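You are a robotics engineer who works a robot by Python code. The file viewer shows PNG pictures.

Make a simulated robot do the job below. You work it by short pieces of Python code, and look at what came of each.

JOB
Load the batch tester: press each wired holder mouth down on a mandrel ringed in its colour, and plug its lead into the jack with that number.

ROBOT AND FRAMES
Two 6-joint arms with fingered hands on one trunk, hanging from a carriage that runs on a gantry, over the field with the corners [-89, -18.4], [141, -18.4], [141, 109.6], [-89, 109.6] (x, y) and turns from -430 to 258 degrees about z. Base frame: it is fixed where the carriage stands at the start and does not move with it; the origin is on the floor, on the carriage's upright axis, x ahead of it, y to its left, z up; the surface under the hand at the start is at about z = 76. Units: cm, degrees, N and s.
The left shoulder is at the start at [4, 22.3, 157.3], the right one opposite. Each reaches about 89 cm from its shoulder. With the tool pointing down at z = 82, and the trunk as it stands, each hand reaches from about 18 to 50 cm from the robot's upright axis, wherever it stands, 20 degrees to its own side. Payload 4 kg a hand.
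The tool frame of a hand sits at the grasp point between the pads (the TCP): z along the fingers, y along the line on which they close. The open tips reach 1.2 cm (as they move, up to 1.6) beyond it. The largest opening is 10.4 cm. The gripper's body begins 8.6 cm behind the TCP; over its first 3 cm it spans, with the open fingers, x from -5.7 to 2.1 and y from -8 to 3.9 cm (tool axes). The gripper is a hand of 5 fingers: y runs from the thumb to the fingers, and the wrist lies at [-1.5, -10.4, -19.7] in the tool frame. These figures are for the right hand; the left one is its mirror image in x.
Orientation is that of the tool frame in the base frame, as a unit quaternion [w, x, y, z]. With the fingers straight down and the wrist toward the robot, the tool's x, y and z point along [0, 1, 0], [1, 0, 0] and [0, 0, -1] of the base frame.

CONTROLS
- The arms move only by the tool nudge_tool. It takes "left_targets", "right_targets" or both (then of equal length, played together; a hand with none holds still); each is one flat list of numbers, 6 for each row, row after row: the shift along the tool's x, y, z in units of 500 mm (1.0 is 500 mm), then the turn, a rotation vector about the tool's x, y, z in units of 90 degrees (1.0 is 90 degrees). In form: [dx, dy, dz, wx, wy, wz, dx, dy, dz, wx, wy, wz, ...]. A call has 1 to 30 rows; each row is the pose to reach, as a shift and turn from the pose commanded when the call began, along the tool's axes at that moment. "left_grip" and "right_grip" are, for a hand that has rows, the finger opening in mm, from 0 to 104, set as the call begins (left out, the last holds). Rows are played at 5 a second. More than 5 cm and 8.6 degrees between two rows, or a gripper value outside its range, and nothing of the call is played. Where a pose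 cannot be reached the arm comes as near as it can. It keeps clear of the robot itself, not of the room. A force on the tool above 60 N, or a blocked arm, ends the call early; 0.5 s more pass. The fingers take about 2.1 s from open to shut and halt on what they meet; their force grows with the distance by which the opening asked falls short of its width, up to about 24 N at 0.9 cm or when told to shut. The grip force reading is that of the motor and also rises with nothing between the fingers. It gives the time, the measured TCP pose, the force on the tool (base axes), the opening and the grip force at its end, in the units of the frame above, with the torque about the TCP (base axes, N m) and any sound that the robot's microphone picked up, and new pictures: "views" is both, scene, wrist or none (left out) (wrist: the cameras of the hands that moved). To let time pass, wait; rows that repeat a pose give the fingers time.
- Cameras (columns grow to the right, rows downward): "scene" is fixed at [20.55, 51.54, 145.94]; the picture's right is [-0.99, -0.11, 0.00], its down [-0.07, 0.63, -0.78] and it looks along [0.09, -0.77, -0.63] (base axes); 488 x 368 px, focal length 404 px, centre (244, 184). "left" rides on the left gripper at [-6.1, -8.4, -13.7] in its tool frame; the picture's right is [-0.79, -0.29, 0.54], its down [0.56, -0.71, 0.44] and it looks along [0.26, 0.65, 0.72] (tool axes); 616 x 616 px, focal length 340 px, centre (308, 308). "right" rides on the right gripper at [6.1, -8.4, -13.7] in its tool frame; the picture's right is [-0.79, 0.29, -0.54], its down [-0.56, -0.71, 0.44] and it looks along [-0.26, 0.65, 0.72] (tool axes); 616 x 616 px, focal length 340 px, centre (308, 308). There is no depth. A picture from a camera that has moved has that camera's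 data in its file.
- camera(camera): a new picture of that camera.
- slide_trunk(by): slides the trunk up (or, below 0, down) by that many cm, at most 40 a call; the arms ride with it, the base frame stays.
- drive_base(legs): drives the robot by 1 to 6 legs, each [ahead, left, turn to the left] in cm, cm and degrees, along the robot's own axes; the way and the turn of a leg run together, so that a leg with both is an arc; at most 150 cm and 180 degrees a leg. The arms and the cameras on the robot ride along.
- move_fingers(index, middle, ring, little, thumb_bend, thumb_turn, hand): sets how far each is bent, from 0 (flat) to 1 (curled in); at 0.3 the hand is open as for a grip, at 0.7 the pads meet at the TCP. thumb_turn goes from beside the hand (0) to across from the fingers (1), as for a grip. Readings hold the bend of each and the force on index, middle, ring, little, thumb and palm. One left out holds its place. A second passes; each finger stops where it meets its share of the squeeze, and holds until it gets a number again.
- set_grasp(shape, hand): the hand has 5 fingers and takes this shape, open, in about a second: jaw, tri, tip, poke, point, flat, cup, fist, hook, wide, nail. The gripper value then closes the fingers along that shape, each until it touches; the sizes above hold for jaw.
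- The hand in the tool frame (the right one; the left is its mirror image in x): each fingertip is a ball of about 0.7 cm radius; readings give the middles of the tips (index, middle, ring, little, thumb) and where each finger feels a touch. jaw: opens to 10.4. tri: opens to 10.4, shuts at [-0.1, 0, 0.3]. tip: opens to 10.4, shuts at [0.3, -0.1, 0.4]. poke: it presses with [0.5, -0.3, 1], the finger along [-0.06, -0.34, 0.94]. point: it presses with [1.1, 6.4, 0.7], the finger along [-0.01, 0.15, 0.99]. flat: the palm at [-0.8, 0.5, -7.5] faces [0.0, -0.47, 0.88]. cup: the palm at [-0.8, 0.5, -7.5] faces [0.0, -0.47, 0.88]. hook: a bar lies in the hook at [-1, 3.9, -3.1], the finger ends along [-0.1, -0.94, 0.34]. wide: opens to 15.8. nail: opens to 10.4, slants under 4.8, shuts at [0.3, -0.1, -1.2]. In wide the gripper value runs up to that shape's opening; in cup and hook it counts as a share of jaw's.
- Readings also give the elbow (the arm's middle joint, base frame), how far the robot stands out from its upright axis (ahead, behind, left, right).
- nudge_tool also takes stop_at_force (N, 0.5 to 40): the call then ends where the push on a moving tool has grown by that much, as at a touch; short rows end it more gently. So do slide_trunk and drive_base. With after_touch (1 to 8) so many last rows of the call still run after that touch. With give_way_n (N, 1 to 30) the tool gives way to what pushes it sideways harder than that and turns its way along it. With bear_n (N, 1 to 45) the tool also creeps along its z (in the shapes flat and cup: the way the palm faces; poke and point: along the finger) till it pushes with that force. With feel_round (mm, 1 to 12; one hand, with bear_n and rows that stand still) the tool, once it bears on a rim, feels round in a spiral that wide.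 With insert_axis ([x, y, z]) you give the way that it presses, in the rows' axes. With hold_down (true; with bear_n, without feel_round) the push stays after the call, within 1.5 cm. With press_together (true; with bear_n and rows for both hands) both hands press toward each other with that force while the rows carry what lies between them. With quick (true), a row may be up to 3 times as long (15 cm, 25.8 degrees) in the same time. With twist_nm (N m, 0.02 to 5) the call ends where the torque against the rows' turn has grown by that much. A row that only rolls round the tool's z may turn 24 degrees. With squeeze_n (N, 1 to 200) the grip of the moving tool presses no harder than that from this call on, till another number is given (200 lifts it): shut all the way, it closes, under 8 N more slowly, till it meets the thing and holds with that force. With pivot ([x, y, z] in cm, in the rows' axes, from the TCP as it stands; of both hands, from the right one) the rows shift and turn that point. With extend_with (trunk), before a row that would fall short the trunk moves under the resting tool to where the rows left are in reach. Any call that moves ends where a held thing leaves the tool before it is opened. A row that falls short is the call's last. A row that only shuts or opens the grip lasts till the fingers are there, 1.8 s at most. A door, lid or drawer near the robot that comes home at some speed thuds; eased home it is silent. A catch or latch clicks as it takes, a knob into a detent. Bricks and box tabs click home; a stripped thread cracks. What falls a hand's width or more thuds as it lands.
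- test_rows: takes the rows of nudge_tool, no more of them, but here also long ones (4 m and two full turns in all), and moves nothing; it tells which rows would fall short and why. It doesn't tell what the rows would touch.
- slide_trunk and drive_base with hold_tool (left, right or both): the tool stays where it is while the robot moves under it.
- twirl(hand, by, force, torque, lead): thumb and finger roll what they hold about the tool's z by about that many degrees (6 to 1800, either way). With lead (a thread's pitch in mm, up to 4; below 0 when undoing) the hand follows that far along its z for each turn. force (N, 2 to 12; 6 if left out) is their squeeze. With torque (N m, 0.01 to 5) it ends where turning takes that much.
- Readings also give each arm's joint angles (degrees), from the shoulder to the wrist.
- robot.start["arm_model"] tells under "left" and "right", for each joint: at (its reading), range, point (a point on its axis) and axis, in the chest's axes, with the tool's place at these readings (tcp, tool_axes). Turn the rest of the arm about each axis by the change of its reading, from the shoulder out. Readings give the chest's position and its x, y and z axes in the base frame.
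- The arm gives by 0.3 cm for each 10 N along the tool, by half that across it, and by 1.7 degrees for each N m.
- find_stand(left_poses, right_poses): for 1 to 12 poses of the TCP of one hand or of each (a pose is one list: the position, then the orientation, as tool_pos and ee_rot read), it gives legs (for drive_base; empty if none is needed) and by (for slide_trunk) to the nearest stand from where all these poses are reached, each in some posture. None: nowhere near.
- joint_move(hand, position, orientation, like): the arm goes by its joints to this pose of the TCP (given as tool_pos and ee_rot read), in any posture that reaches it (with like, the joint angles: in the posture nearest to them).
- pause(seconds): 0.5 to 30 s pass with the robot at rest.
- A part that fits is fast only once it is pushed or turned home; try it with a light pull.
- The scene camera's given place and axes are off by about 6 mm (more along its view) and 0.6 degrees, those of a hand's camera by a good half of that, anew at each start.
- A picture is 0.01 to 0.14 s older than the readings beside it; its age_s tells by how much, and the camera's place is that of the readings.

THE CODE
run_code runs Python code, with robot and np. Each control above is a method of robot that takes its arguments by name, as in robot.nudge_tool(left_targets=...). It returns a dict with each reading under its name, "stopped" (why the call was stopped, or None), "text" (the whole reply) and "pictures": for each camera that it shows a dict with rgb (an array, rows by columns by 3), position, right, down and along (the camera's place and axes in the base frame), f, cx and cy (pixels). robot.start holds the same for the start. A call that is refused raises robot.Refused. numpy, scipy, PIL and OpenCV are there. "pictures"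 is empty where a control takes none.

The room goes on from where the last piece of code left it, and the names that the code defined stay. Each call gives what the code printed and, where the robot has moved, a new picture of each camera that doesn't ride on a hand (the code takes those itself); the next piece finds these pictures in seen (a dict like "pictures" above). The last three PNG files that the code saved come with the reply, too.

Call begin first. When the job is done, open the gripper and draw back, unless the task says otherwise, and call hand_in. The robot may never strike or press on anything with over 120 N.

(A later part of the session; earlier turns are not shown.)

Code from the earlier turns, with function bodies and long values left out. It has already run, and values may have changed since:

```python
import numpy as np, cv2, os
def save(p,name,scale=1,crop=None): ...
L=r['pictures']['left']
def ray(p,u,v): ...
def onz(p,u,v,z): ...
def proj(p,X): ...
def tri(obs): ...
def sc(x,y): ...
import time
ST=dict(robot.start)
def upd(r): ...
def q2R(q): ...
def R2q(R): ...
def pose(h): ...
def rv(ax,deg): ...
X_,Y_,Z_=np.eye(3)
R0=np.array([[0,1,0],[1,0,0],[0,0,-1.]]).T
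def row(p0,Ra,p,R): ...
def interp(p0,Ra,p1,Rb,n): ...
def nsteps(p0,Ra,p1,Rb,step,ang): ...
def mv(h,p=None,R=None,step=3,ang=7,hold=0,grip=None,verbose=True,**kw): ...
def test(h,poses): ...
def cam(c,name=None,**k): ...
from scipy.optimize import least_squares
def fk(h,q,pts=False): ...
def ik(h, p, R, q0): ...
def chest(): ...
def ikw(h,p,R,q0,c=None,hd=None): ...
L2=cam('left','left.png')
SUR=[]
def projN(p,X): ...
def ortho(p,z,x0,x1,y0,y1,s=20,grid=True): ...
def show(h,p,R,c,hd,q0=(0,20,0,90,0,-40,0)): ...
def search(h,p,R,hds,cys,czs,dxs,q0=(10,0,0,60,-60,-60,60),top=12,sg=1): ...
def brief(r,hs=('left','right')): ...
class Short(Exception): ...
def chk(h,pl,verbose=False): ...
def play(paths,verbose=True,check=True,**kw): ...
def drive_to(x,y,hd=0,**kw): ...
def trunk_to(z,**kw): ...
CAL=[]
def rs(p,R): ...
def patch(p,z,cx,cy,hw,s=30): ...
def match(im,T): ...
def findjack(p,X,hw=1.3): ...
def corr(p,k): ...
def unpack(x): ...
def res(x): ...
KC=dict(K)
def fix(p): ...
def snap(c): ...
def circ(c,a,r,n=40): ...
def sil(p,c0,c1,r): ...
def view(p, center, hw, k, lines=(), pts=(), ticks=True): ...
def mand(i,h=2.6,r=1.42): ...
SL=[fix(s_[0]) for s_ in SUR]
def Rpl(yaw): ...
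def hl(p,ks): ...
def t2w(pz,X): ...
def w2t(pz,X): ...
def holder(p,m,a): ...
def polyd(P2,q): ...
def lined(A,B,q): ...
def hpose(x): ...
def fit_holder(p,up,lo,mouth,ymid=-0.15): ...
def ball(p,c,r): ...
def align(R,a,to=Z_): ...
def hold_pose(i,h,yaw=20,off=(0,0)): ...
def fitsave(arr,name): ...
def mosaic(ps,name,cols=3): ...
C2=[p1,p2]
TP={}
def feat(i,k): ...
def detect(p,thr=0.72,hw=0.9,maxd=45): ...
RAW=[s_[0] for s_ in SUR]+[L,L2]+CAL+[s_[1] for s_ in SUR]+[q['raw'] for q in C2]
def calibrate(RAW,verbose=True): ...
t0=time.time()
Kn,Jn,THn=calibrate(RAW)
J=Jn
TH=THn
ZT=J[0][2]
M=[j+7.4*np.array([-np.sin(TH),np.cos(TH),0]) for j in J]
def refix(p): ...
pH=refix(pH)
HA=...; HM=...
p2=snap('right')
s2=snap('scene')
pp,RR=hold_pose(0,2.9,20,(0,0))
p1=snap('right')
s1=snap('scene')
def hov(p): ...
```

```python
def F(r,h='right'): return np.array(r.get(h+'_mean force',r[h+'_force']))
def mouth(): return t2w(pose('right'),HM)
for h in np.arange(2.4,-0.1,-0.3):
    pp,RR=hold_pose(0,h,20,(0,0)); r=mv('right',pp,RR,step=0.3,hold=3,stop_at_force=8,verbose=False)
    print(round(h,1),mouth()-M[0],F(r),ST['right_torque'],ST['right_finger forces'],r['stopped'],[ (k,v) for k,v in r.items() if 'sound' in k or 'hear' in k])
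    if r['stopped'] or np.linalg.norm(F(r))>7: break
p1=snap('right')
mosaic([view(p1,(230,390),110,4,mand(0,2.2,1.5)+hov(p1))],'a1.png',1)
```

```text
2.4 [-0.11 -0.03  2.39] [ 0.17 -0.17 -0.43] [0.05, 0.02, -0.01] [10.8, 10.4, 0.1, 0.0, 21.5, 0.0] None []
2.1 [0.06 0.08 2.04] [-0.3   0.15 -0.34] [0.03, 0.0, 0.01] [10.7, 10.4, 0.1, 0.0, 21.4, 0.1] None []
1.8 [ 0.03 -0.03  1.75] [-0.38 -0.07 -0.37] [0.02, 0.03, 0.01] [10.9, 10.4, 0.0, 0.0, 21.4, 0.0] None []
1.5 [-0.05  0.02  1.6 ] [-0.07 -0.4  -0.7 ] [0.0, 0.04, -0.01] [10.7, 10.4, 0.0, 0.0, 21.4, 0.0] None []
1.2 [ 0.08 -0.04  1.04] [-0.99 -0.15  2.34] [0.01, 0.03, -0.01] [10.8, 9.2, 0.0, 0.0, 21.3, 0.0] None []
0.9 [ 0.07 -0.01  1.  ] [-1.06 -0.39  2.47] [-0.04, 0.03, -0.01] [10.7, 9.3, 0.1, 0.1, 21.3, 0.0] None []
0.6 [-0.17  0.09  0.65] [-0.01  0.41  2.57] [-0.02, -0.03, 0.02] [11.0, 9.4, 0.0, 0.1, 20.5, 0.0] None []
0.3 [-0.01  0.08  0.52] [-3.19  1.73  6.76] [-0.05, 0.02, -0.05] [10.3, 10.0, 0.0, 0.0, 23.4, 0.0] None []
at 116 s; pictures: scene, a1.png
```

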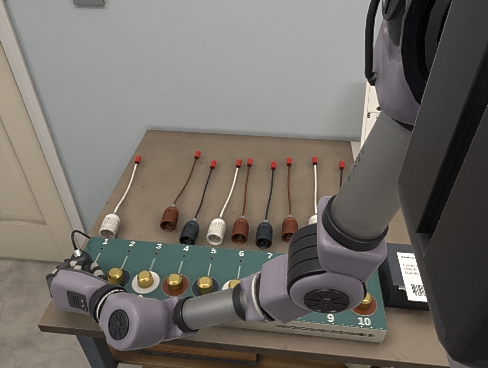

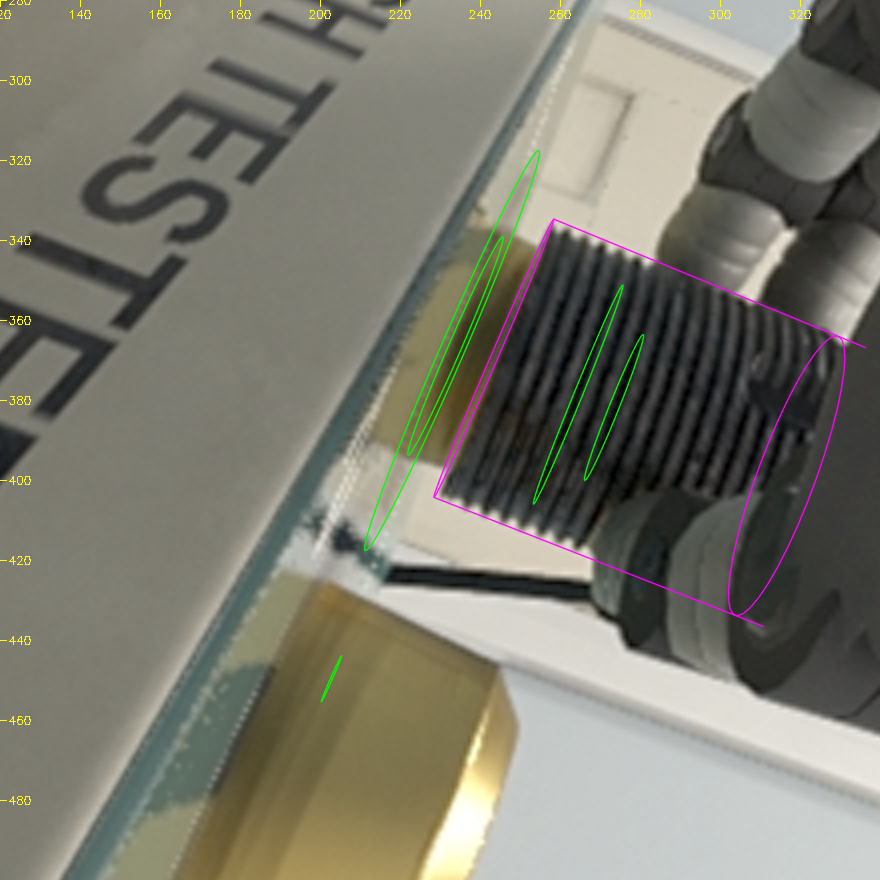

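```python
def rel(h,d,Rw=None,n=1,hold=0,verbose=False,**kw):
    p0,Ra=pose(h); Rb=Ra if Rw is None else Rw@Ra
    pl=interp(p0,Ra,p0+np.array(d,float),Rb,n); pl+=[pl[-1]]*hold
    return play({h:pl},verbose=verbose,check=False,**kw)
def extra(r): return [(k,v) for k,v in r.items() if k not in robot.start and 'joints allow' not in k and 'mean force' not in k and 'touch' not in k]
for k in range(8):
    f=F(r); r=rel('right',(np.clip(f[0]*0.02,-.1,.1),np.clip(f[1]*0.02,-.1,.1),-0.15),hold=4)
    print(k,mouth()-M[0],F(r),ST['right_torque'],ST['right_finger forces'],r['stopped'],extra(r))
    if r['stopped'] or np.linalg.norm(F(r))>17: break
p1=snap('right')
mosaic([view(p1,(230,390),110,4,mand(0,2.2,1.5)+hov(p1))],'a1.png',1)
```

```text
0 [0.02 0.   0.34] [-3.26  0.92  9.03] [-0.06, 0.06, -0.03] [10.0, 9.3, 0.0, 0.0, 23.2, 0.0] None []
1 [-0.07  0.15  0.15] [-1.97  0.78  6.75] [-0.05, 0.06, -0.01] [10.5, 8.9, 0.1, 0.0, 21.3, 0.0] None [('heard', 'snap')]
2 [ 0.01 -0.04 -0.03] [-2.08  0.95  6.51] [-0.08, 0.02, -0.02] [10.1, 9.9, 0.1, 0.0, 21.8, 0.0] None []
3 [ 0.01 -0.03 -0.06] [-1.26  1.15  8.04] [-0.06, -0.06, -0.03] [10.2, 10.1, 0.0, 0.0, 21.5, 0.0] None []
4 [-0.08  0.05  0.01] [-2.31  1.13 10.63] [-0.03, 0.01, -0.08] [10.0, 10.0, 0.1, 0.0, 22.5, 0.0] None []
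5 [-0.06  0.05 -0.02] [-3.3   1.6  12.73] [-0.07, -0.05, -0.04] [9.9, 9.9, 0.1, 0.1, 23.1, 0.0] None []
6 [-0.05  0.22 -0.09] [-2.24  0.86 14.73] [-0.09, -0.06, -0.02] [9.9, 9.9, 0.1, 0.0, 22.2, 0.0] None []
7 [-0.08  0.2  -0.27] [-2.91  1.3  16.42] [-0.09, -0.02, -0.03] [10.2, 9.7, 0.0, 0.1, 22.6, 0.0] None []
at 126 s; pictures: scene, a1.png
```

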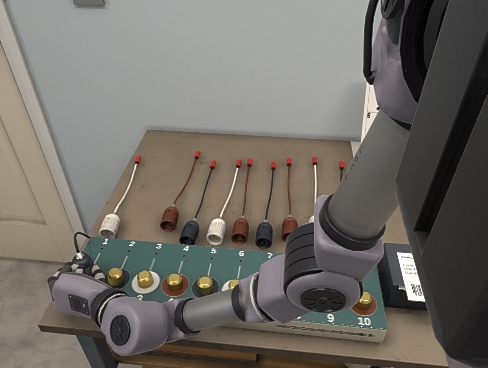

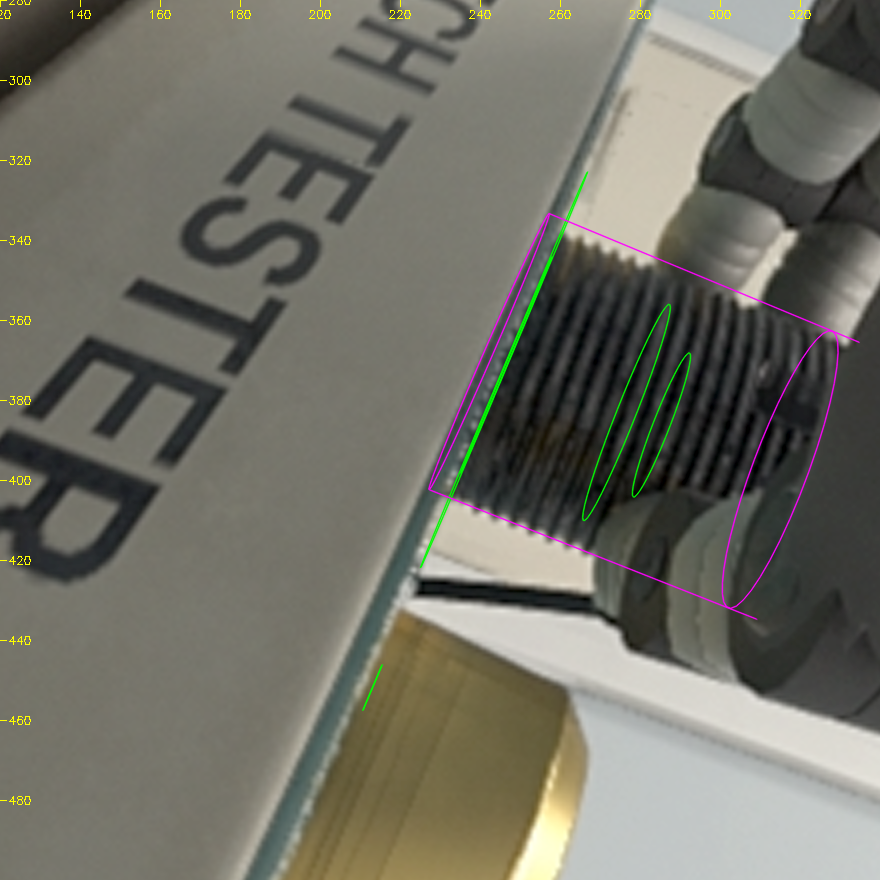

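```python
for k in range(6):
    f=F(r)
    if f[2]<1.5: break
    r=rel('right',(np.clip(f[0]*0.03,-.1,.1),np.clip(f[1]*0.03,-.1,.1),np.clip(f[2]*0.04,0.1,0.5)),n=2,hold=3); print(mouth()-M[0],F(r))
r=rel('right',(0,0,0),hold=5,right_grip=50); print(F(r),ST['right_gripper_width'],ST['right_finger forces'])
p0,Ra=pose('right')
r=mv('right',p0-Ra[:,2]*6+[0,0,1],Ra,step=1,stop_at_force=6)
r=mv('right',pose('right')[0]+[0,2,14],Ra,step=2)
p1=snap('right')
r=mv('right',(56,8,104),rv(X_,-20)@R0,step=2,ang=6)
p2=snap('right'); s1=snap('scene')
mosaic([view(p1,(308,308),300,1.5),view(p2,(308,308),300,1.5)],'a1.png',2)
```

```text
[-0.18  0.1  -0.15] [ 2.18 -0.6   7.49]
[-0.24  0.12  0.03] [ 2.45 -1.09  1.52]
[-0.24  0.11  0.06] [ 2.09 -0.12  0.96]
[0.67 0.14 0.06] 5.02 [0.0, 0.1, 0.0, 0.1, 0.0, 0.0]
t=134.4 stop=None
  right: p=[55.68, 11.5, 86.42] F=[-0.3, 0.7, -0.7] T=[-0.02, 0.04, 0.0] w=5.02 gf=0.0 ff=[0.1, 0.1, 0.0, 0.0, 0.0, 0.0] j=[-2, 0, 0, 63, -114, -34, 47]
t=136.4 stop=None
  right: p=[55.6, 13.58, 100.64] F=[-0.5, -0.4, -0.4] T=[-0.03, -0.03, -0.02] w=5.02 gf=0.0 ff=[0.0, 0.1, 0.0, 0.1, 0.1, 0.0] j=[-7, -10, 0, 93, -84, -32, 0]
Traceback (most recent call last):
  File "code32", line 11, in <module>
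    r=mv('right',(56,8,104),rv(X_,-20)@R0,step=2,ang=6)
  File "code3", line 45, in mv
    r=play({h:pl[:30]},verbose=verbose,**kw); pl=pl[30:]
  File "code13", line 17, in play
    if 'would fall short' in t: raise Short(t)
                                ^^^^^^^^^^^^^^
Short: right hand would fall short: row 2, 3, 4, 5, 6, 7, 8, 9, 10 (row 2: the arm would meet the robot's body; short by 0.5 cm and 4.0 degrees; another posture of the arm reaches the last pose; with extend_with the robot looks for a place from which the rows are in reach)
right fingertips at the last pose, as now bent (base frame): [[59.2, 8.6, 103.2], [59.2, 6.9, 103.9], [55.3, 7.5, 110.0], [55.0, 6.2, 111.1], [52.7, 7.9, 103.6]]
at 136 s; pictures: scene
```

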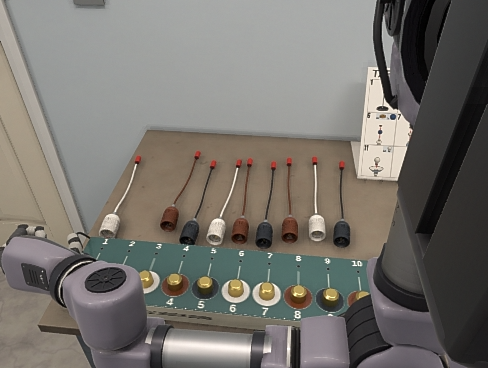

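```python
r=mv('right',(54,4,104),None,step=2)
r=mv('right',(54,-12,102),R0,step=2,ang=6)
drive_to(8,22)
r=mv('right',(56,-12,96),rv(Y_,10)@R0,step=2,ang=6,hold=2)
p2=snap('right'); s1=snap('scene')
mosaic([view(p2,(250,330),220,2),view(s1,(110,250),110,4)],'a1.png',2)
```

```text
t=138.1 stop=None
  right: p=[53.94, 4.08, 103.89] F=[-0.6, 0.8, 0.2] T=[0.0, 0.01, 0.03] w=5.02 gf=0.0 ff=[0.0, 0.0, 0.0, 0.1, 0.1, 0.1] j=[-9, 4, 0, 102, -60, -36, -12]
t=141.0 stop=None
  right: p=[54.05, -11.98, 102.03] F=[-1.1, 0.1, -0.4] T=[0.03, 0.02, 0.01] w=5.02 gf=0.0 ff=[0.0, 0.0, 0.1, 0.0, 0.0, 0.0] j=[0, 58, 0, 94, 55, -56, 4]
base [7.95, 22.19, 140.07] -0.1 None
t=146.0 stop=None
  right: p=[55.93, -12.01, 96.1] F=[-0.18, -0.43, -0.17] T=[-0.02, 0.01, 0.01] w=5.02 gf=0.1 ff=[0.1, 0.0, 0.0, 0.0, 0.0, 0.0] j=[8, 14, 0, 107, 13, -87, 4]
at 146 s; pictures: scene, a1.png
```

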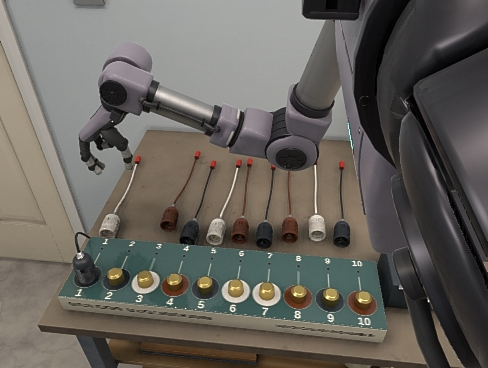

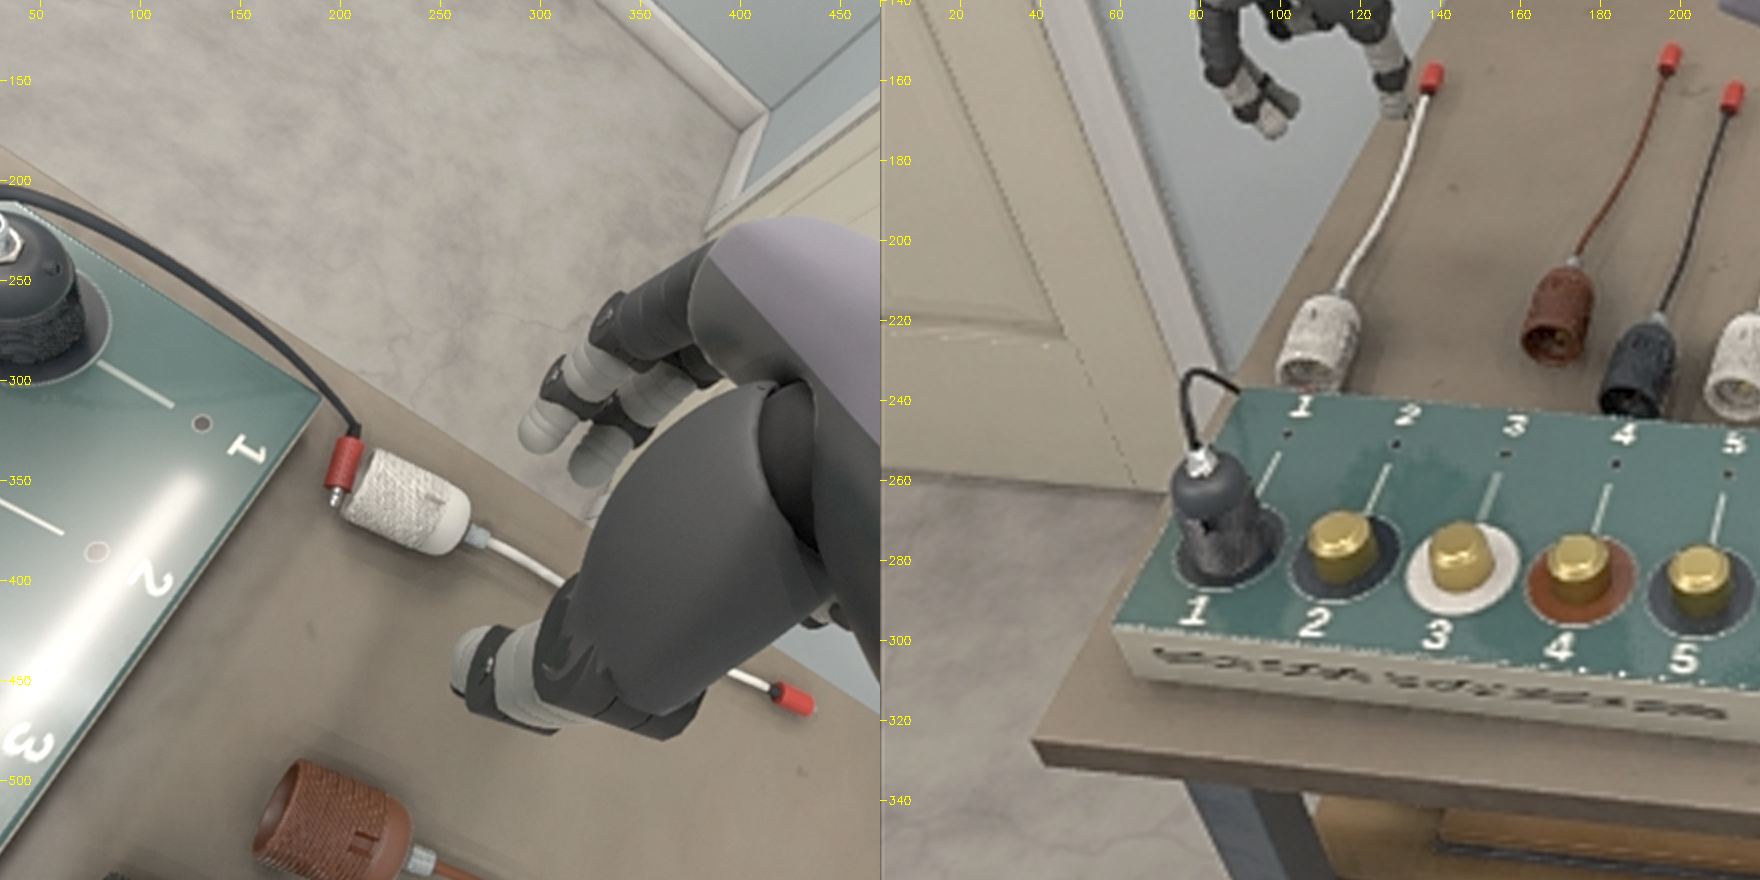

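```python
r=mv('right',(54,-22,90),rv(Z_,30)@R0,step=2,ang=6,hold=2)
p3=snap('right')
r=mv('right',(52,-16,88),rv(Z_,-10)@R0,step=2,ang=6,hold=2)
p4=snap('right')
mosaic([view(q,(59,-7,80),100,3) for q in(p2,p3,p4)],'a1.png',3)
mosaic([p3,p4],'a2.png',2)
```

```text
t=147.6 stop=None
  right: p=[54.21, -21.98, 89.66] F=[0.49, 0.41, -0.18] T=[-0.01, 0.0, 0.02] w=5.02 gf=0.1 ff=[0.0, 0.1, 0.0, 0.0, 0.0, 0.1] j=[-1, 39, 0, 93, 58, -59, -34]
t=149.7 stop=None
  right: p=[51.77, -15.98, 88.23] F=[0.2, -0.3, 0.13] T=[-0.03, 0.0, 0.02] w=5.02 gf=0.0 ff=[0.0, 0.1, 0.0, 0.0, 0.1, 0.0] j=[-9, 18, 0, 104, 8, -59, 17]
at 150 s; pictures: scene, a1.png, a2.png
```

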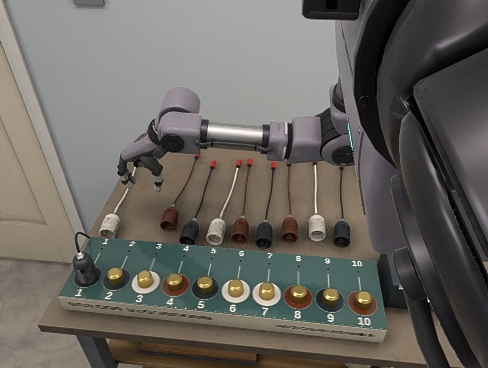

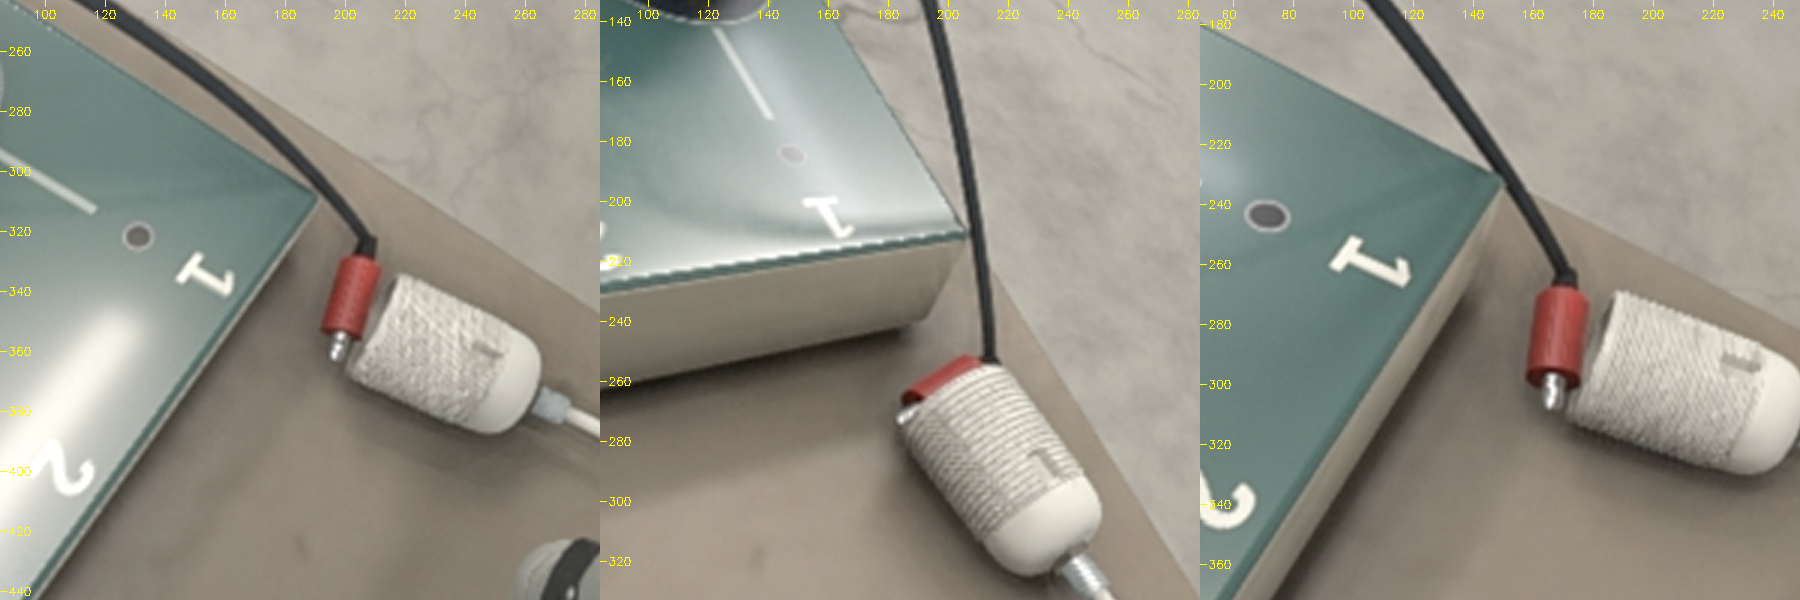

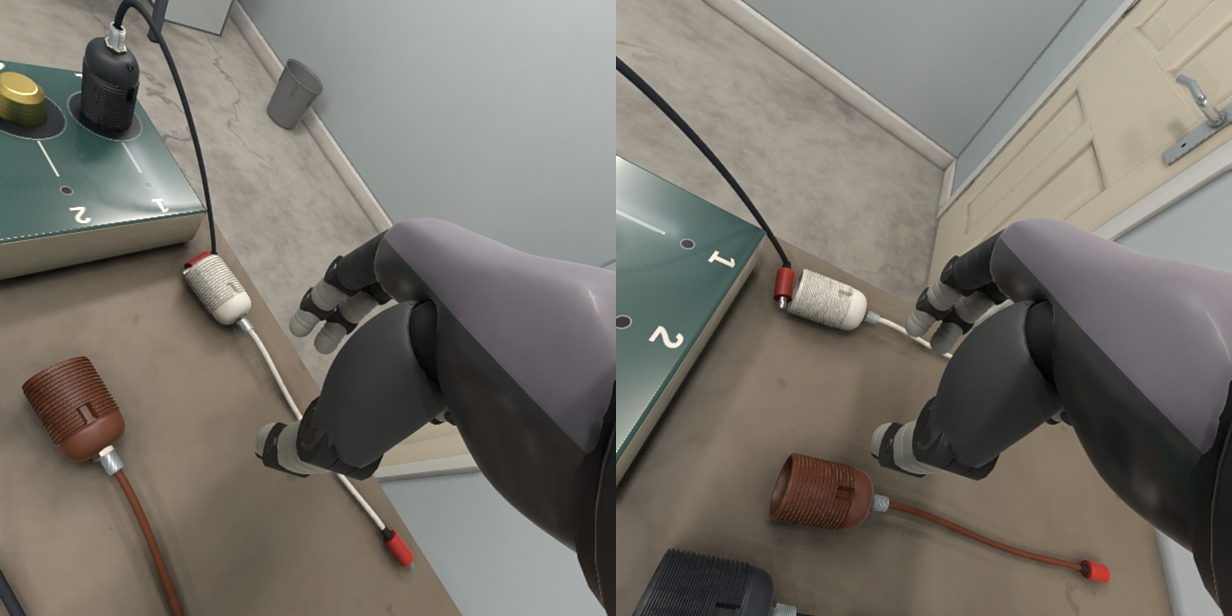

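```python
print('tip',tri([(p2,197.3,362),(p4,166.7,307),(p3,184,272.5)]))
print('sleeve bottom',tri([(p2,199,353),(p4,166.7,297),(p3,188,266)]))
print('relief',tri([(p2,208.5,323),(p4,171,263),(p3,214,253)]))
print('H1 nipple',tri([(p2,274,380),(p3,252,329),(p4,879-616,319)]))
# lead points: intersect rays of p3 with the curve seen in p4
def curve3(pa,ptsa,pb,ptsb):
    B=np.array(ptsb,float); out=[]
    for u,v in ptsa:
        o,d=ray(pa,u,v); ts=np.arange(8,60,0.05); Q=projN(pb,o+ts[:,None]*d)
        e=np.array([polyd(B,q) for q in Q]); k=e.argmin(); out.append((o+ts[k]*d,round(e[k],1)))
    return out
for o in curve3(p3,[(211,230),(205,190),(196,150),(186,110),(176,80),(168,55)],p4,[(171,263),(150,232),(125,195),(95,158),(65,125),(35,95),(0,61)]): print(o)
```

```text
tip (array([58.87, -9.07, 76.83]), [array([-0.6,  0.7]), array([-0.3, -0.7]), array([0.7, 0.3])])
sleeve bottom (array([59.57, -8.7 , 77.04]), [array([-1.3,  1.4]), array([-0.8, -0.8]), array([2.1, 0.4])])
relief (array([63.01, -7.86, 76.7 ]), [array([-0.9,  0.4]), array([0.1, 0.1]), array([ 1., -0.])])
H1 nipple (array([ 61.04, -16.77,  78.01]), [array([-0.3,  0.4]), array([-0.3,  0.6]), array([ 0.2, -1.1])])
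(array([62.38, -6.56, 78.99]), np.float64(0.0))
(array([61.72, -4.46, 82.18]), np.float64(0.0))
(array([60.69, -2.86, 85.11]), np.float64(0.0))
(array([60.12, -1.07, 87.19]), np.float64(0.0))
(array([59.47,  0.03, 88.62]), np.float64(0.1))
(array([59.2 ,  1.14, 89.53]), np.float64(0.1))
at 150 s; pictures: none, as the robot has not moved
```

```python
r=mv('right',(54,-16,92),None)
r=upd(robot.set_grasp(shape='tip',hand='right')); r=mv('right',grip=25,hold=5,verbose=False); print(ST['right_fingertips'],ST['right_bend'])
def Rld(yaw,t=35): return rv(Z_,yaw)@rv(X_,t)@R0
PL=np.array([61.3,-3.8,83.4]); R=Rld(22)
pin_off=np.array([0.3,0,0.1])
r=mv('right',PL-R@pin_off-R[:,2]*8,R,step=2,ang=6)
p1=snap('right')
r=mv('right',PL-R@pin_off-R[:,2]*3,R,step=1,hold=1)
p2=snap('right')
LP=np.array([[63.01,-7.86,76.7],[62.38,-6.56,78.99],[61.72,-4.46,82.18],[60.69,-2.86,85.11],[60.12,-1.07,87.19],[59.47,0.03,88.62]])
mosaic([view(q,(280,350),170,2.5,[LP],[PL]) for q in(p1,p2)],'a1.png',2)
```

```text
t=150.6 stop=None
  right: p=[53.97, -16.08, 92.09] F=[0.2, 0.3, -0.6] T=[-0.01, -0.02, 0.02] w=5.02 gf=0.1 ff=[0.0, 0.1, 0.0, 0.0, 0.1, 0.1] j=[-5, 19, 0, 107, 10, -66, 17]
[[0.7, 1.85, 0.41], [-0.98, -0.4, -4.74], [-2.61, -0.68, -5.61], [-4.22, -1.05, -6.19], [-0.05, -2.07, 0.25]] [0.61, 0.93, 0.95, 0.96, 0.6, 1.0]
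t=156.3 stop=None
  right: p=[63.31, -8.45, 89.73] F=[0.4, 1.5, -0.7] T=[0.03, -0.04, 0.0] w=2.57 gf=0.1 ff=[0.0, 0.0, 0.0, 0.0, 0.0, 0.0] j=[27, 22, 0, 61, 67, -74, -28]
t=157.8 stop=None
  right: p=[62.07, -5.65, 85.82] F=[-0.7, 0.2, 0.0] T=[-0.03, -0.01, 0.01] w=2.57 gf=0.1 ff=[0.1, 0.0, 0.1, 0.0, 0.0, 0.0] j=[25, 18, 0, 58, 65, -71, -31]
at 158 s; pictures: scene, a1.png
```

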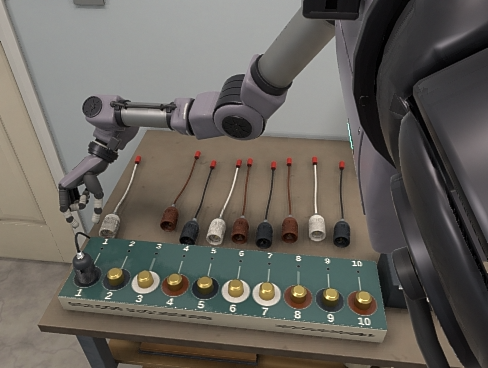

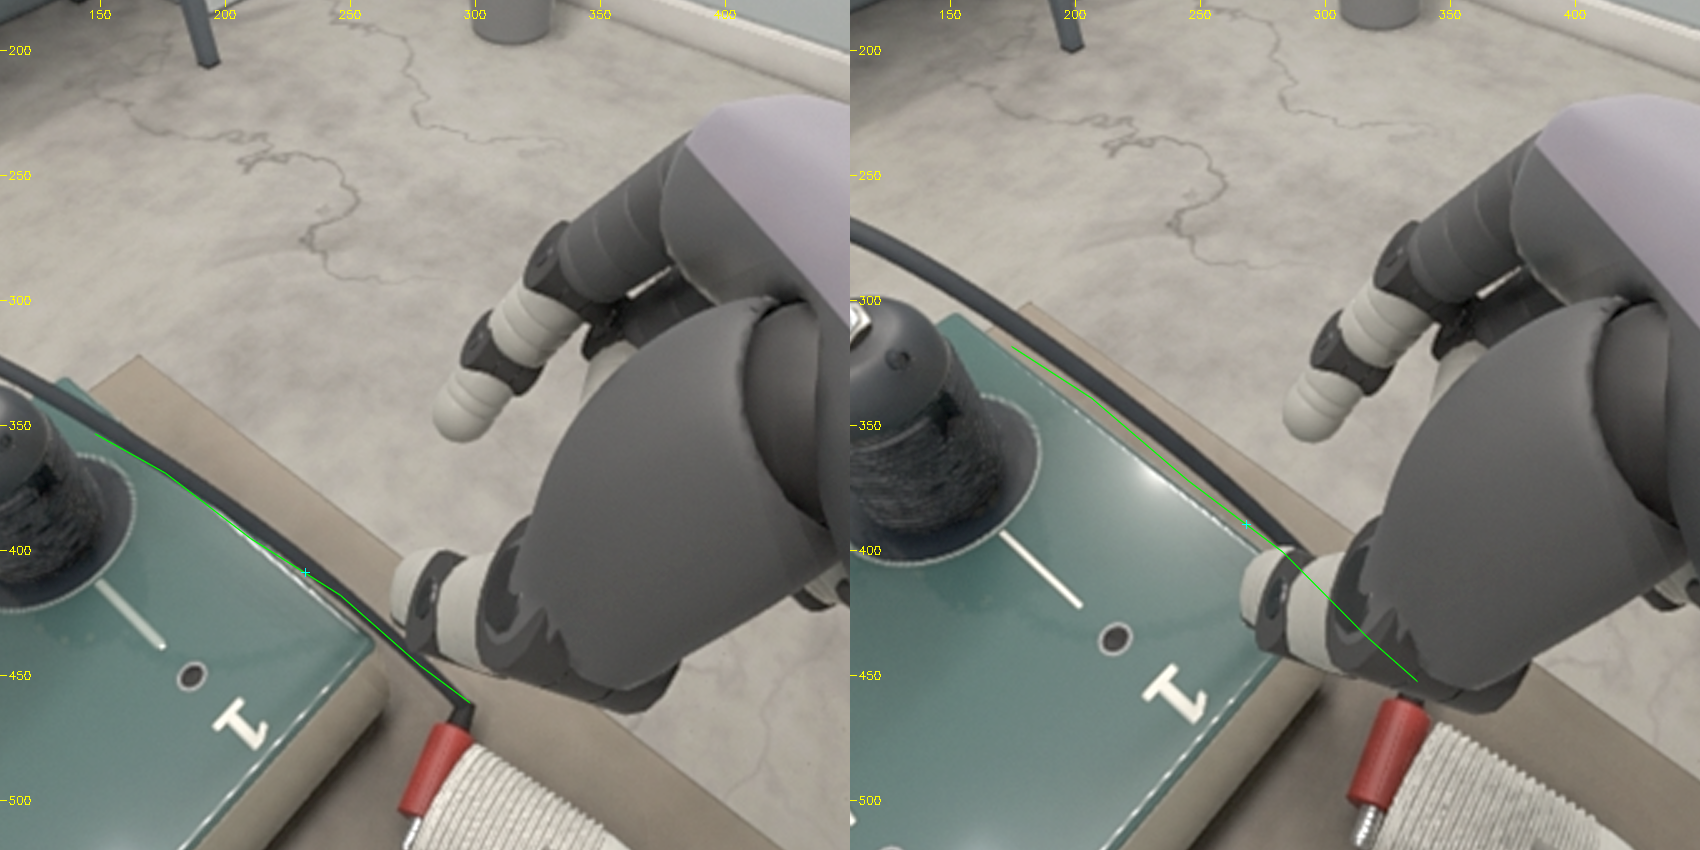

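```python
B=[(110,272.8),(150,292.8),(190,318.8),(230,348.8),(270,381),(286,396),(330,440)]
cc=curve3(p3,[(208.5,215),(205,190),(201,170),(196.5,150),(186,110)],p2,B)
for o in cc: print(o)
cc2=curve3(p4,[(150,232),(125,195),(95,158),(65,125)],p2,B)
for o in cc2: print(o)
```

```text
(array([62.88, -5.08, 79.24]), np.float64(0.0))
(array([62.39, -3.86, 81.39]), np.float64(0.0))
(array([61.99, -2.88, 82.85]), np.float64(0.0))
(array([61.52, -2.03, 84.26]), np.float64(0.1))
(array([60.68, -0.4 , 86.62]), np.float64(0.0))
(array([62.71, -5.57, 79.58]), np.float64(0.0))
(array([61.95, -3.54, 82.84]), np.float64(0.1))
(array([61.12, -1.83, 85.38]), np.float64(0.0))
(array([60.5 , -0.51, 87.07]), np.float64(0.2))
at 158 s; pictures: none, as the robot has not moved
```

```python
PL=np.array([61.8,-3.0,83.3])
r=mv('right',PL-R@np.array([0.3,0,0.2]),R,step=0.8,hold=1,stop_at_force=4)
p1=snap('right')
r=rel('right',(0,0,0),hold=3,right_grip=0,squeeze_n=8,verbose=True); print(ST['right_fingertips'])
p2=snap('right')
mosaic([view(q,(280,380),130,3.3,[],[PL]) for q in(p1,p2)],'a1.png',2)
```

```text
t=159.7 stop=None
  right: p=[61.89, -3.38, 83.3] F=[-0.2, 0.7, -0.4] T=[0.01, 0.01, -0.04] w=2.57 gf=0.0 ff=[0.0, 0.0, 0.1, 0.1, 0.1, 0.0] j=[26, 15, 0, 53, 64, -68, -34]
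t=161.8 stop=None
  right: p=[61.88, -3.4, 83.3] F=[0.18, -0.08, -0.17] T=[-0.01, -0.02, -0.05] w=0.0 gf=7.9 ff=[0.0, 0.1, 0.1, 0.0, 0.0, 0.0] j=[26, 15, 0, 53, 64, -68, -34]
[[0.62, 0.21, 0.38], [-1.0, -0.34, -5.07], [-2.62, -0.77, -5.95], [-4.16, -1.0, -6.5], [0.07, -0.52, 0.24]]
at 162 s; pictures: scene, a1.png
```

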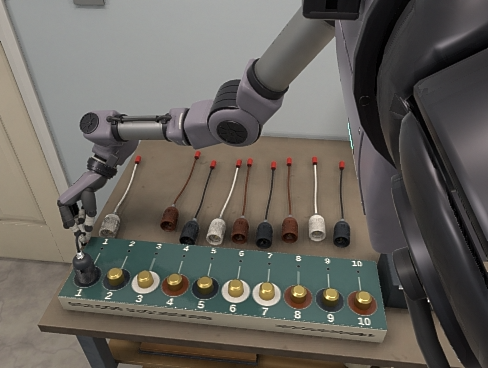

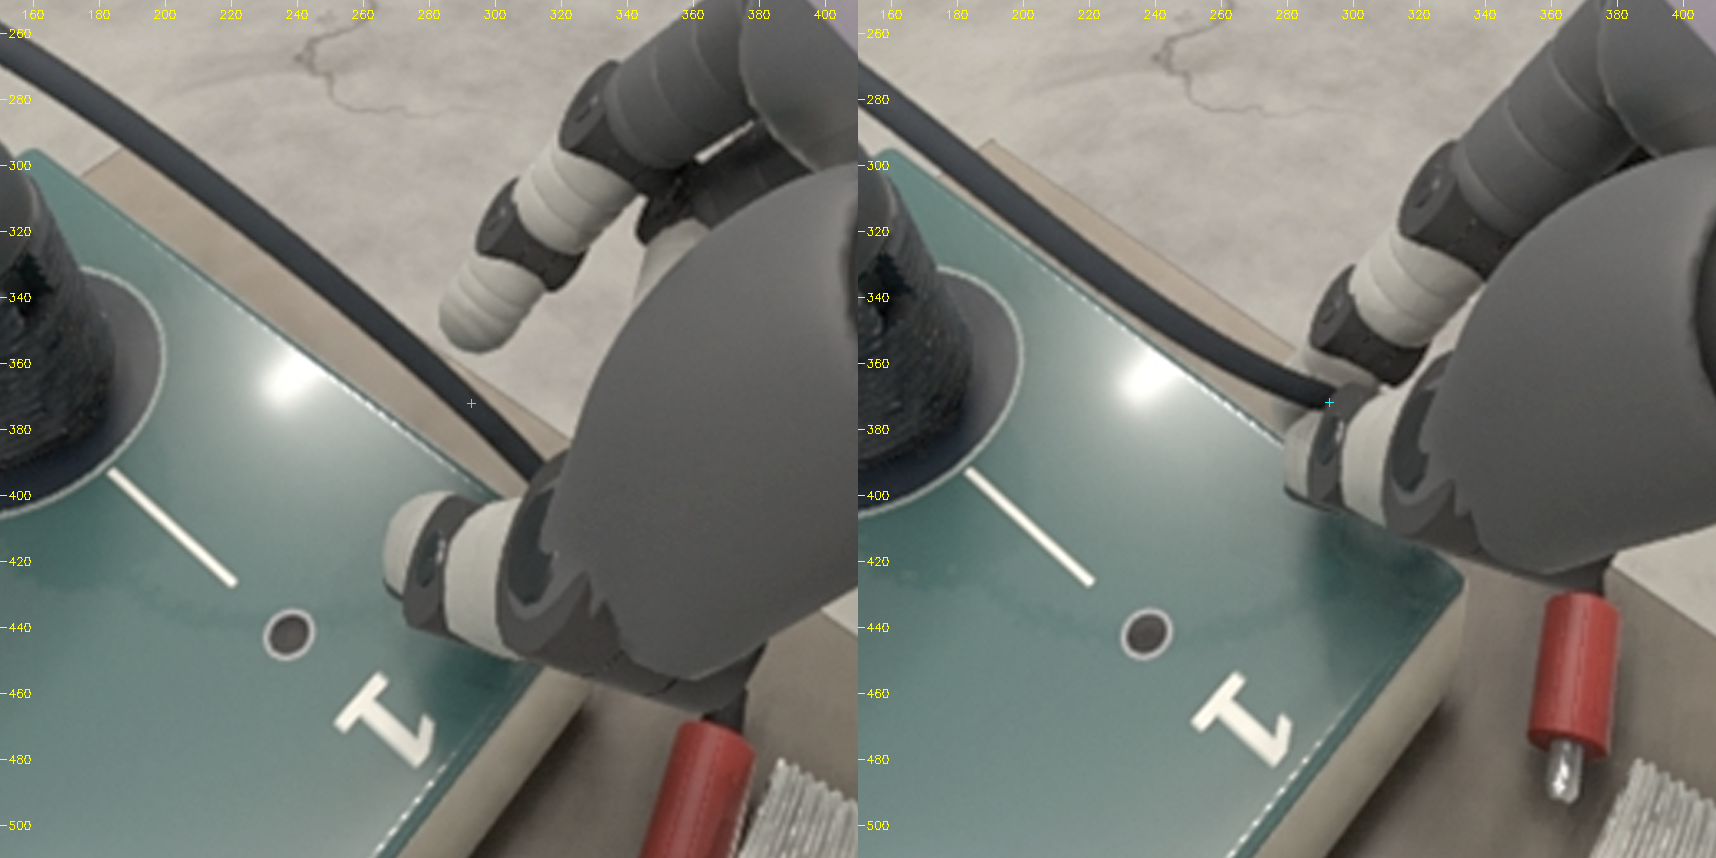

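```python
r=mv('right',(61.5,-3.4,89),R,step=0.6,hold=2,stop_at_force=3)
p1=snap('right'); s1=snap('scene')
r=mv('right',(60.5,-2.5,95),R,step=0.6,hold=2,stop_at_force=3)
p2=snap('right'); s2=snap('scene')
mosaic([view(q,(280,380),220,2) for q in(p1,p2)],'a1.png',2)
mosaic([view(q,(90,230),70,5) for q in(s1,s2)],'a2.png',2)
```

```text
t=167.2 stop=None
  right: p=[61.59, -3.47, 88.91] F=[0.2, -0.23, 0.05] T=[0.03, -0.01, 0.01] w=0.0 gf=7.6 ff=[0.0, 0.0, 0.1, 0.0, 0.1, 0.0] j=[20, 18, 0, 72, 62, -73, -22]
t=170.3 stop=None
  right: p=[60.37, -2.42, 94.98] F=[-0.12, -0.27, 0.21] T=[0.01, -0.01, -0.02] w=0.0 gf=7.6 ff=[0.0, 0.0, 0.1, 0.0, 0.1, 0.1] j=[16, 20, 0, 88, 62, -78, -10]
at 170 s; pictures: scene, a1.png, a2.png
```

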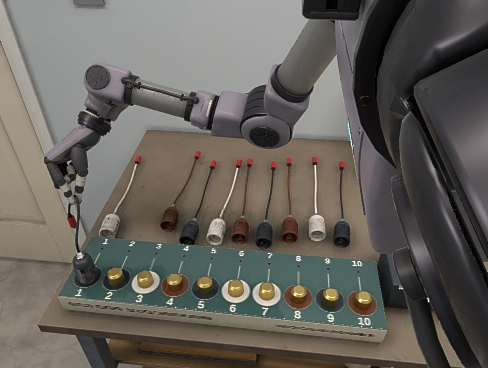

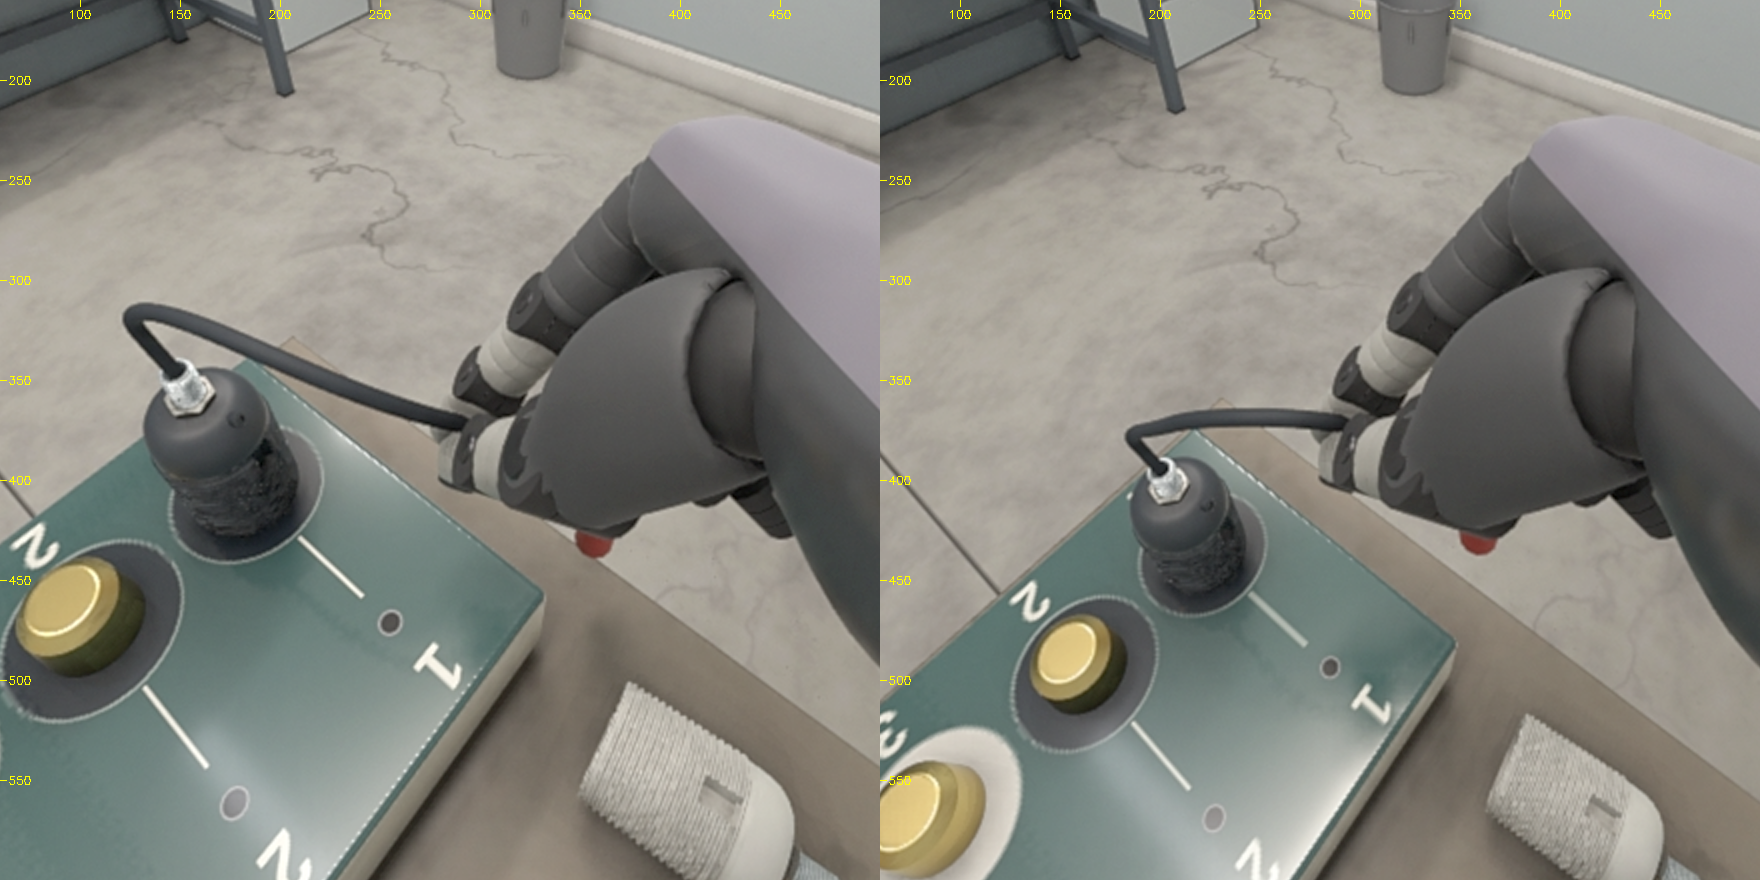

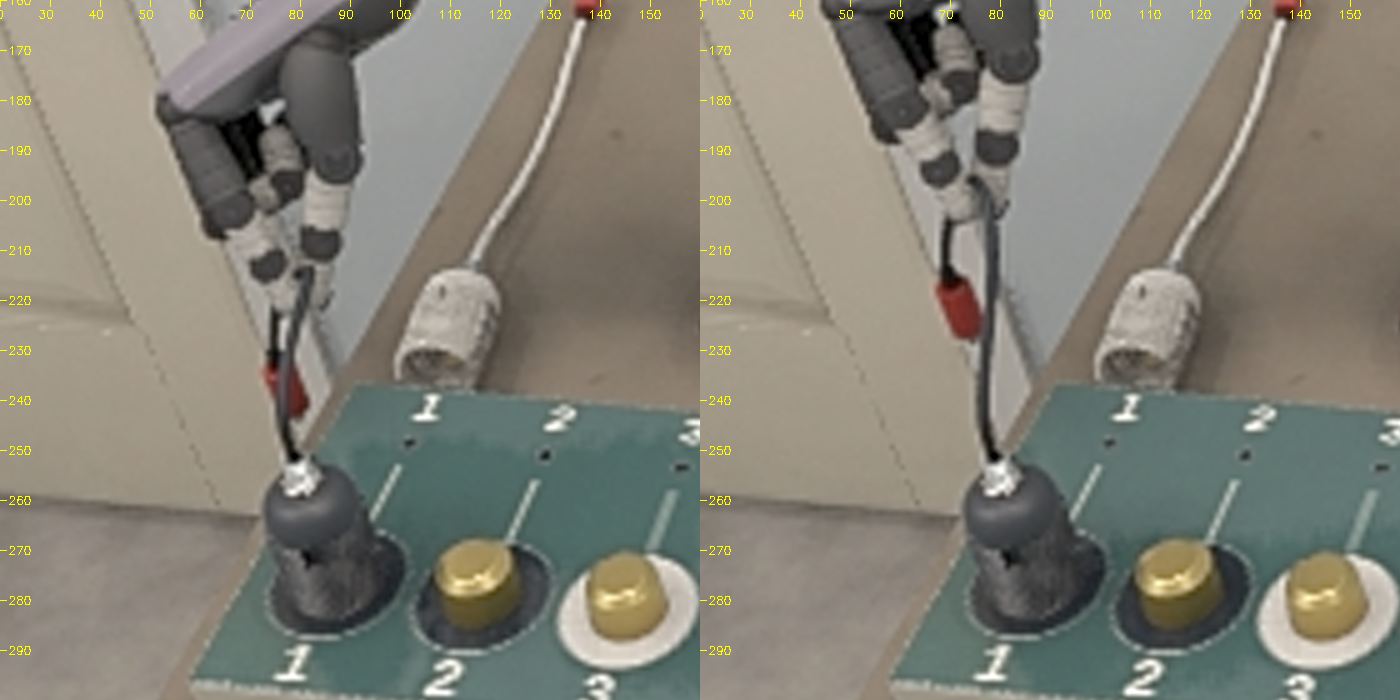

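```python
WP=[((54,-1.5,95),-25),((51,5,95),-75),((53,11,94),-115),((57,14,92),-140),((57.5,14,84),-140)]
q=ST['right_joint angles']
for (pp,yaw),c in zip(WP,[(8,38,140),(8,38,140),(8,56,140),(8,56,140),(8,56,140)]):
    q=show('right',pp,Rld(yaw),c,0,q)
print()
q=ST['right_joint angles']
for (pp,yaw),c,hd in zip(WP,[(8,38,140),(8,38,140),(30,58,140),(30,58,140),(30,58,140)],[0,0,-25,-25,-25]):
    q=show('right',pp,Rld(yaw),c,hd,q)
```

```text
right c [  8  38 140] 0 q [-17.  41.   0. 108.  39. -38.  48.] e 0.0 elbow [  7.47  -6.71 114.11] wrist [ 39.23  -8.45 110.3 ]
right c [  8  38 140] 0 q [-16.  -3.   0. 113. -35. -59.  93.] e 0.0 elbow [  5.7   17.69 106.09] wrist [ 36.18  11.85 110.3 ]
right c [  8  56 140] 0 q [  0.   6.   0.  93. -42. -83. 129.] e 0.0 elbow [ 15.29  30.09 105.8 ] wrist [ 46.05  25.77 109.3 ]
right c [  8  56 140] 0 q [ 19.  -1.   0.  66. -49. -96. 152.] e 0.0 elbow [ 26.    34.26 108.43] wrist [ 56.94  30.33 107.3 ]
right c [  8  56 140] 0 q [ 23.  -1.   0.  45. -48. -85. 165.] e 0.0 elbow [ 28.19  34.18 109.49] wrist [57.44 30.33 99.3 ]

right c [  8  38 140] 0 q [-17.  41.   0. 108.  39. -38.  48.] e 0.0 elbow [  7.47  -6.71 114.11] wrist [ 39.23  -8.45 110.3 ]
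right c [  8  38 140] 0 q [-16.  -3.   0. 113. -35. -59.  93.] e 0.0 elbow [  5.7   17.69 106.09] wrist [ 36.18  11.85 110.3 ]
right c [ 30  58 140] -25 q [-16. -10.   0. 109. -50. -63. 108.] e 0.0 elbow [ 20.95  44.1  106.55] wrist [ 46.05  25.77 109.3 ]
right c [ 30  58 140] -25 q [ -3. -20.   0.  89. -69. -78. 134.] e 0.0 elbow [ 30.15  46.11 107.48] wrist [ 56.94  30.33 107.3 ]
right c [ 30  58 140] -25 q [ -1. -16.   0.  73. -68. -73. 148.] e 0.0 elbow [ 30.29  43.51 106.81] wrist [57.44 30.33 99.3 ]
at 170 s; pictures: none, as the robot has not moved
```

```python
print('stool foot',onz(SL[1],130,581,0),onz(SL[2],130,548,0))
c,_=chest()
r=mv('left',c+(32,31,-56),R0)
def slow(h,p,R,**k): return mv(h,p,R,step=0.9,ang=4,stop_at_force=5,**k)
slow('right',(57,-2.5,95),Rld(0))
drive_to(8,40,hold_tool='right')
slow('right',(54,-1.5,95),Rld(-25))
slow('right',(51,5,95),Rld(-75))
s1=snap('scene')
drive_to(8,60,hold_tool='right')
slow('right',(53,11,94),Rld(-115))
slow('right',(57,13.5,92),Rld(-135))
s2=snap('scene'); p2=snap('right')
mosaic([view(q,(90,270),90,4) for q in(s1,s2)]+[view(p2,(308,380),180,2)],'a2.png',3)
```

```text
stool foot [ 66.66 156.68   0.  ] [ 66.27 157.65   0.  ]
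t=171.6 stop=None
  left: p=[40.01, 53.12, 84.23] F=[0.1, 0.2, -0.3] T=[0.01, 0.02, 0.02] w=4.49 gf=0.1 ff=[0.0, 0.0, 0.0, 0.1, 0.0, 0.0] j=[-28, 9, 0, 114, 5, -49, 6]
t=173.6 stop=None
  right: p=[56.92, -2.39, 95.12] F=[-0.1, -0.4, 0.1] T=[0.01, -0.02, 0.01] w=0.0 gf=8.2 ff=[0.0, 0.0, 0.0, 0.0, 0.1, 0.0] j=[0, 19, 0, 107, 46, -64, 15]
base [8.01, 40.04, 140.14] -0.1 None
t=179.9 stop=None
  right: p=[54.07, -1.51, 95.07] F=[0.7, -1.4, -0.6] T=[-0.01, 0.0, 0.01] w=0.0 gf=7.6 ff=[0.0, 0.0, 0.0, 0.0, 0.0, 0.1] j=[-17, 44, 0, 106, 43, -36, 47]
t=183.3 stop=None
  right: p=[50.92, 4.91, 95.01] F=[-0.1, 0.1, -0.7] T=[0.03, -0.01, 0.02] w=0.0 gf=8.3 ff=[0.0, 0.0, 0.0, 0.0, 0.0, 0.0] j=[-16, 2, 0, 113, -31, -59, 95]
base [8.08, 59.92, 140.12] -0.0 None
t=190.9 stop=None
  right: p=[53.11, 10.89, 94.02] F=[-0.5, -0.2, 0.2] T=[0.02, 0.05, 0.0] w=0.0 gf=7.9 ff=[0.1, 0.0, 0.1, 0.0, 0.0, 0.1] j=[1, 12, 0, 92, -36, -83, 130]
t=193.5 stop=None
  right: p=[56.91, 13.61, 91.93] F=[-0.6, -0.3, -0.5] T=[0.02, 0.0, 0.0] w=0.0 gf=8.2 ff=[0.1, 0.0, 0.0, 0.0, 0.0, 0.1] j=[16, 4, 0, 69, -45, -92, 147]
at 194 s; pictures: scene, a2.png
```

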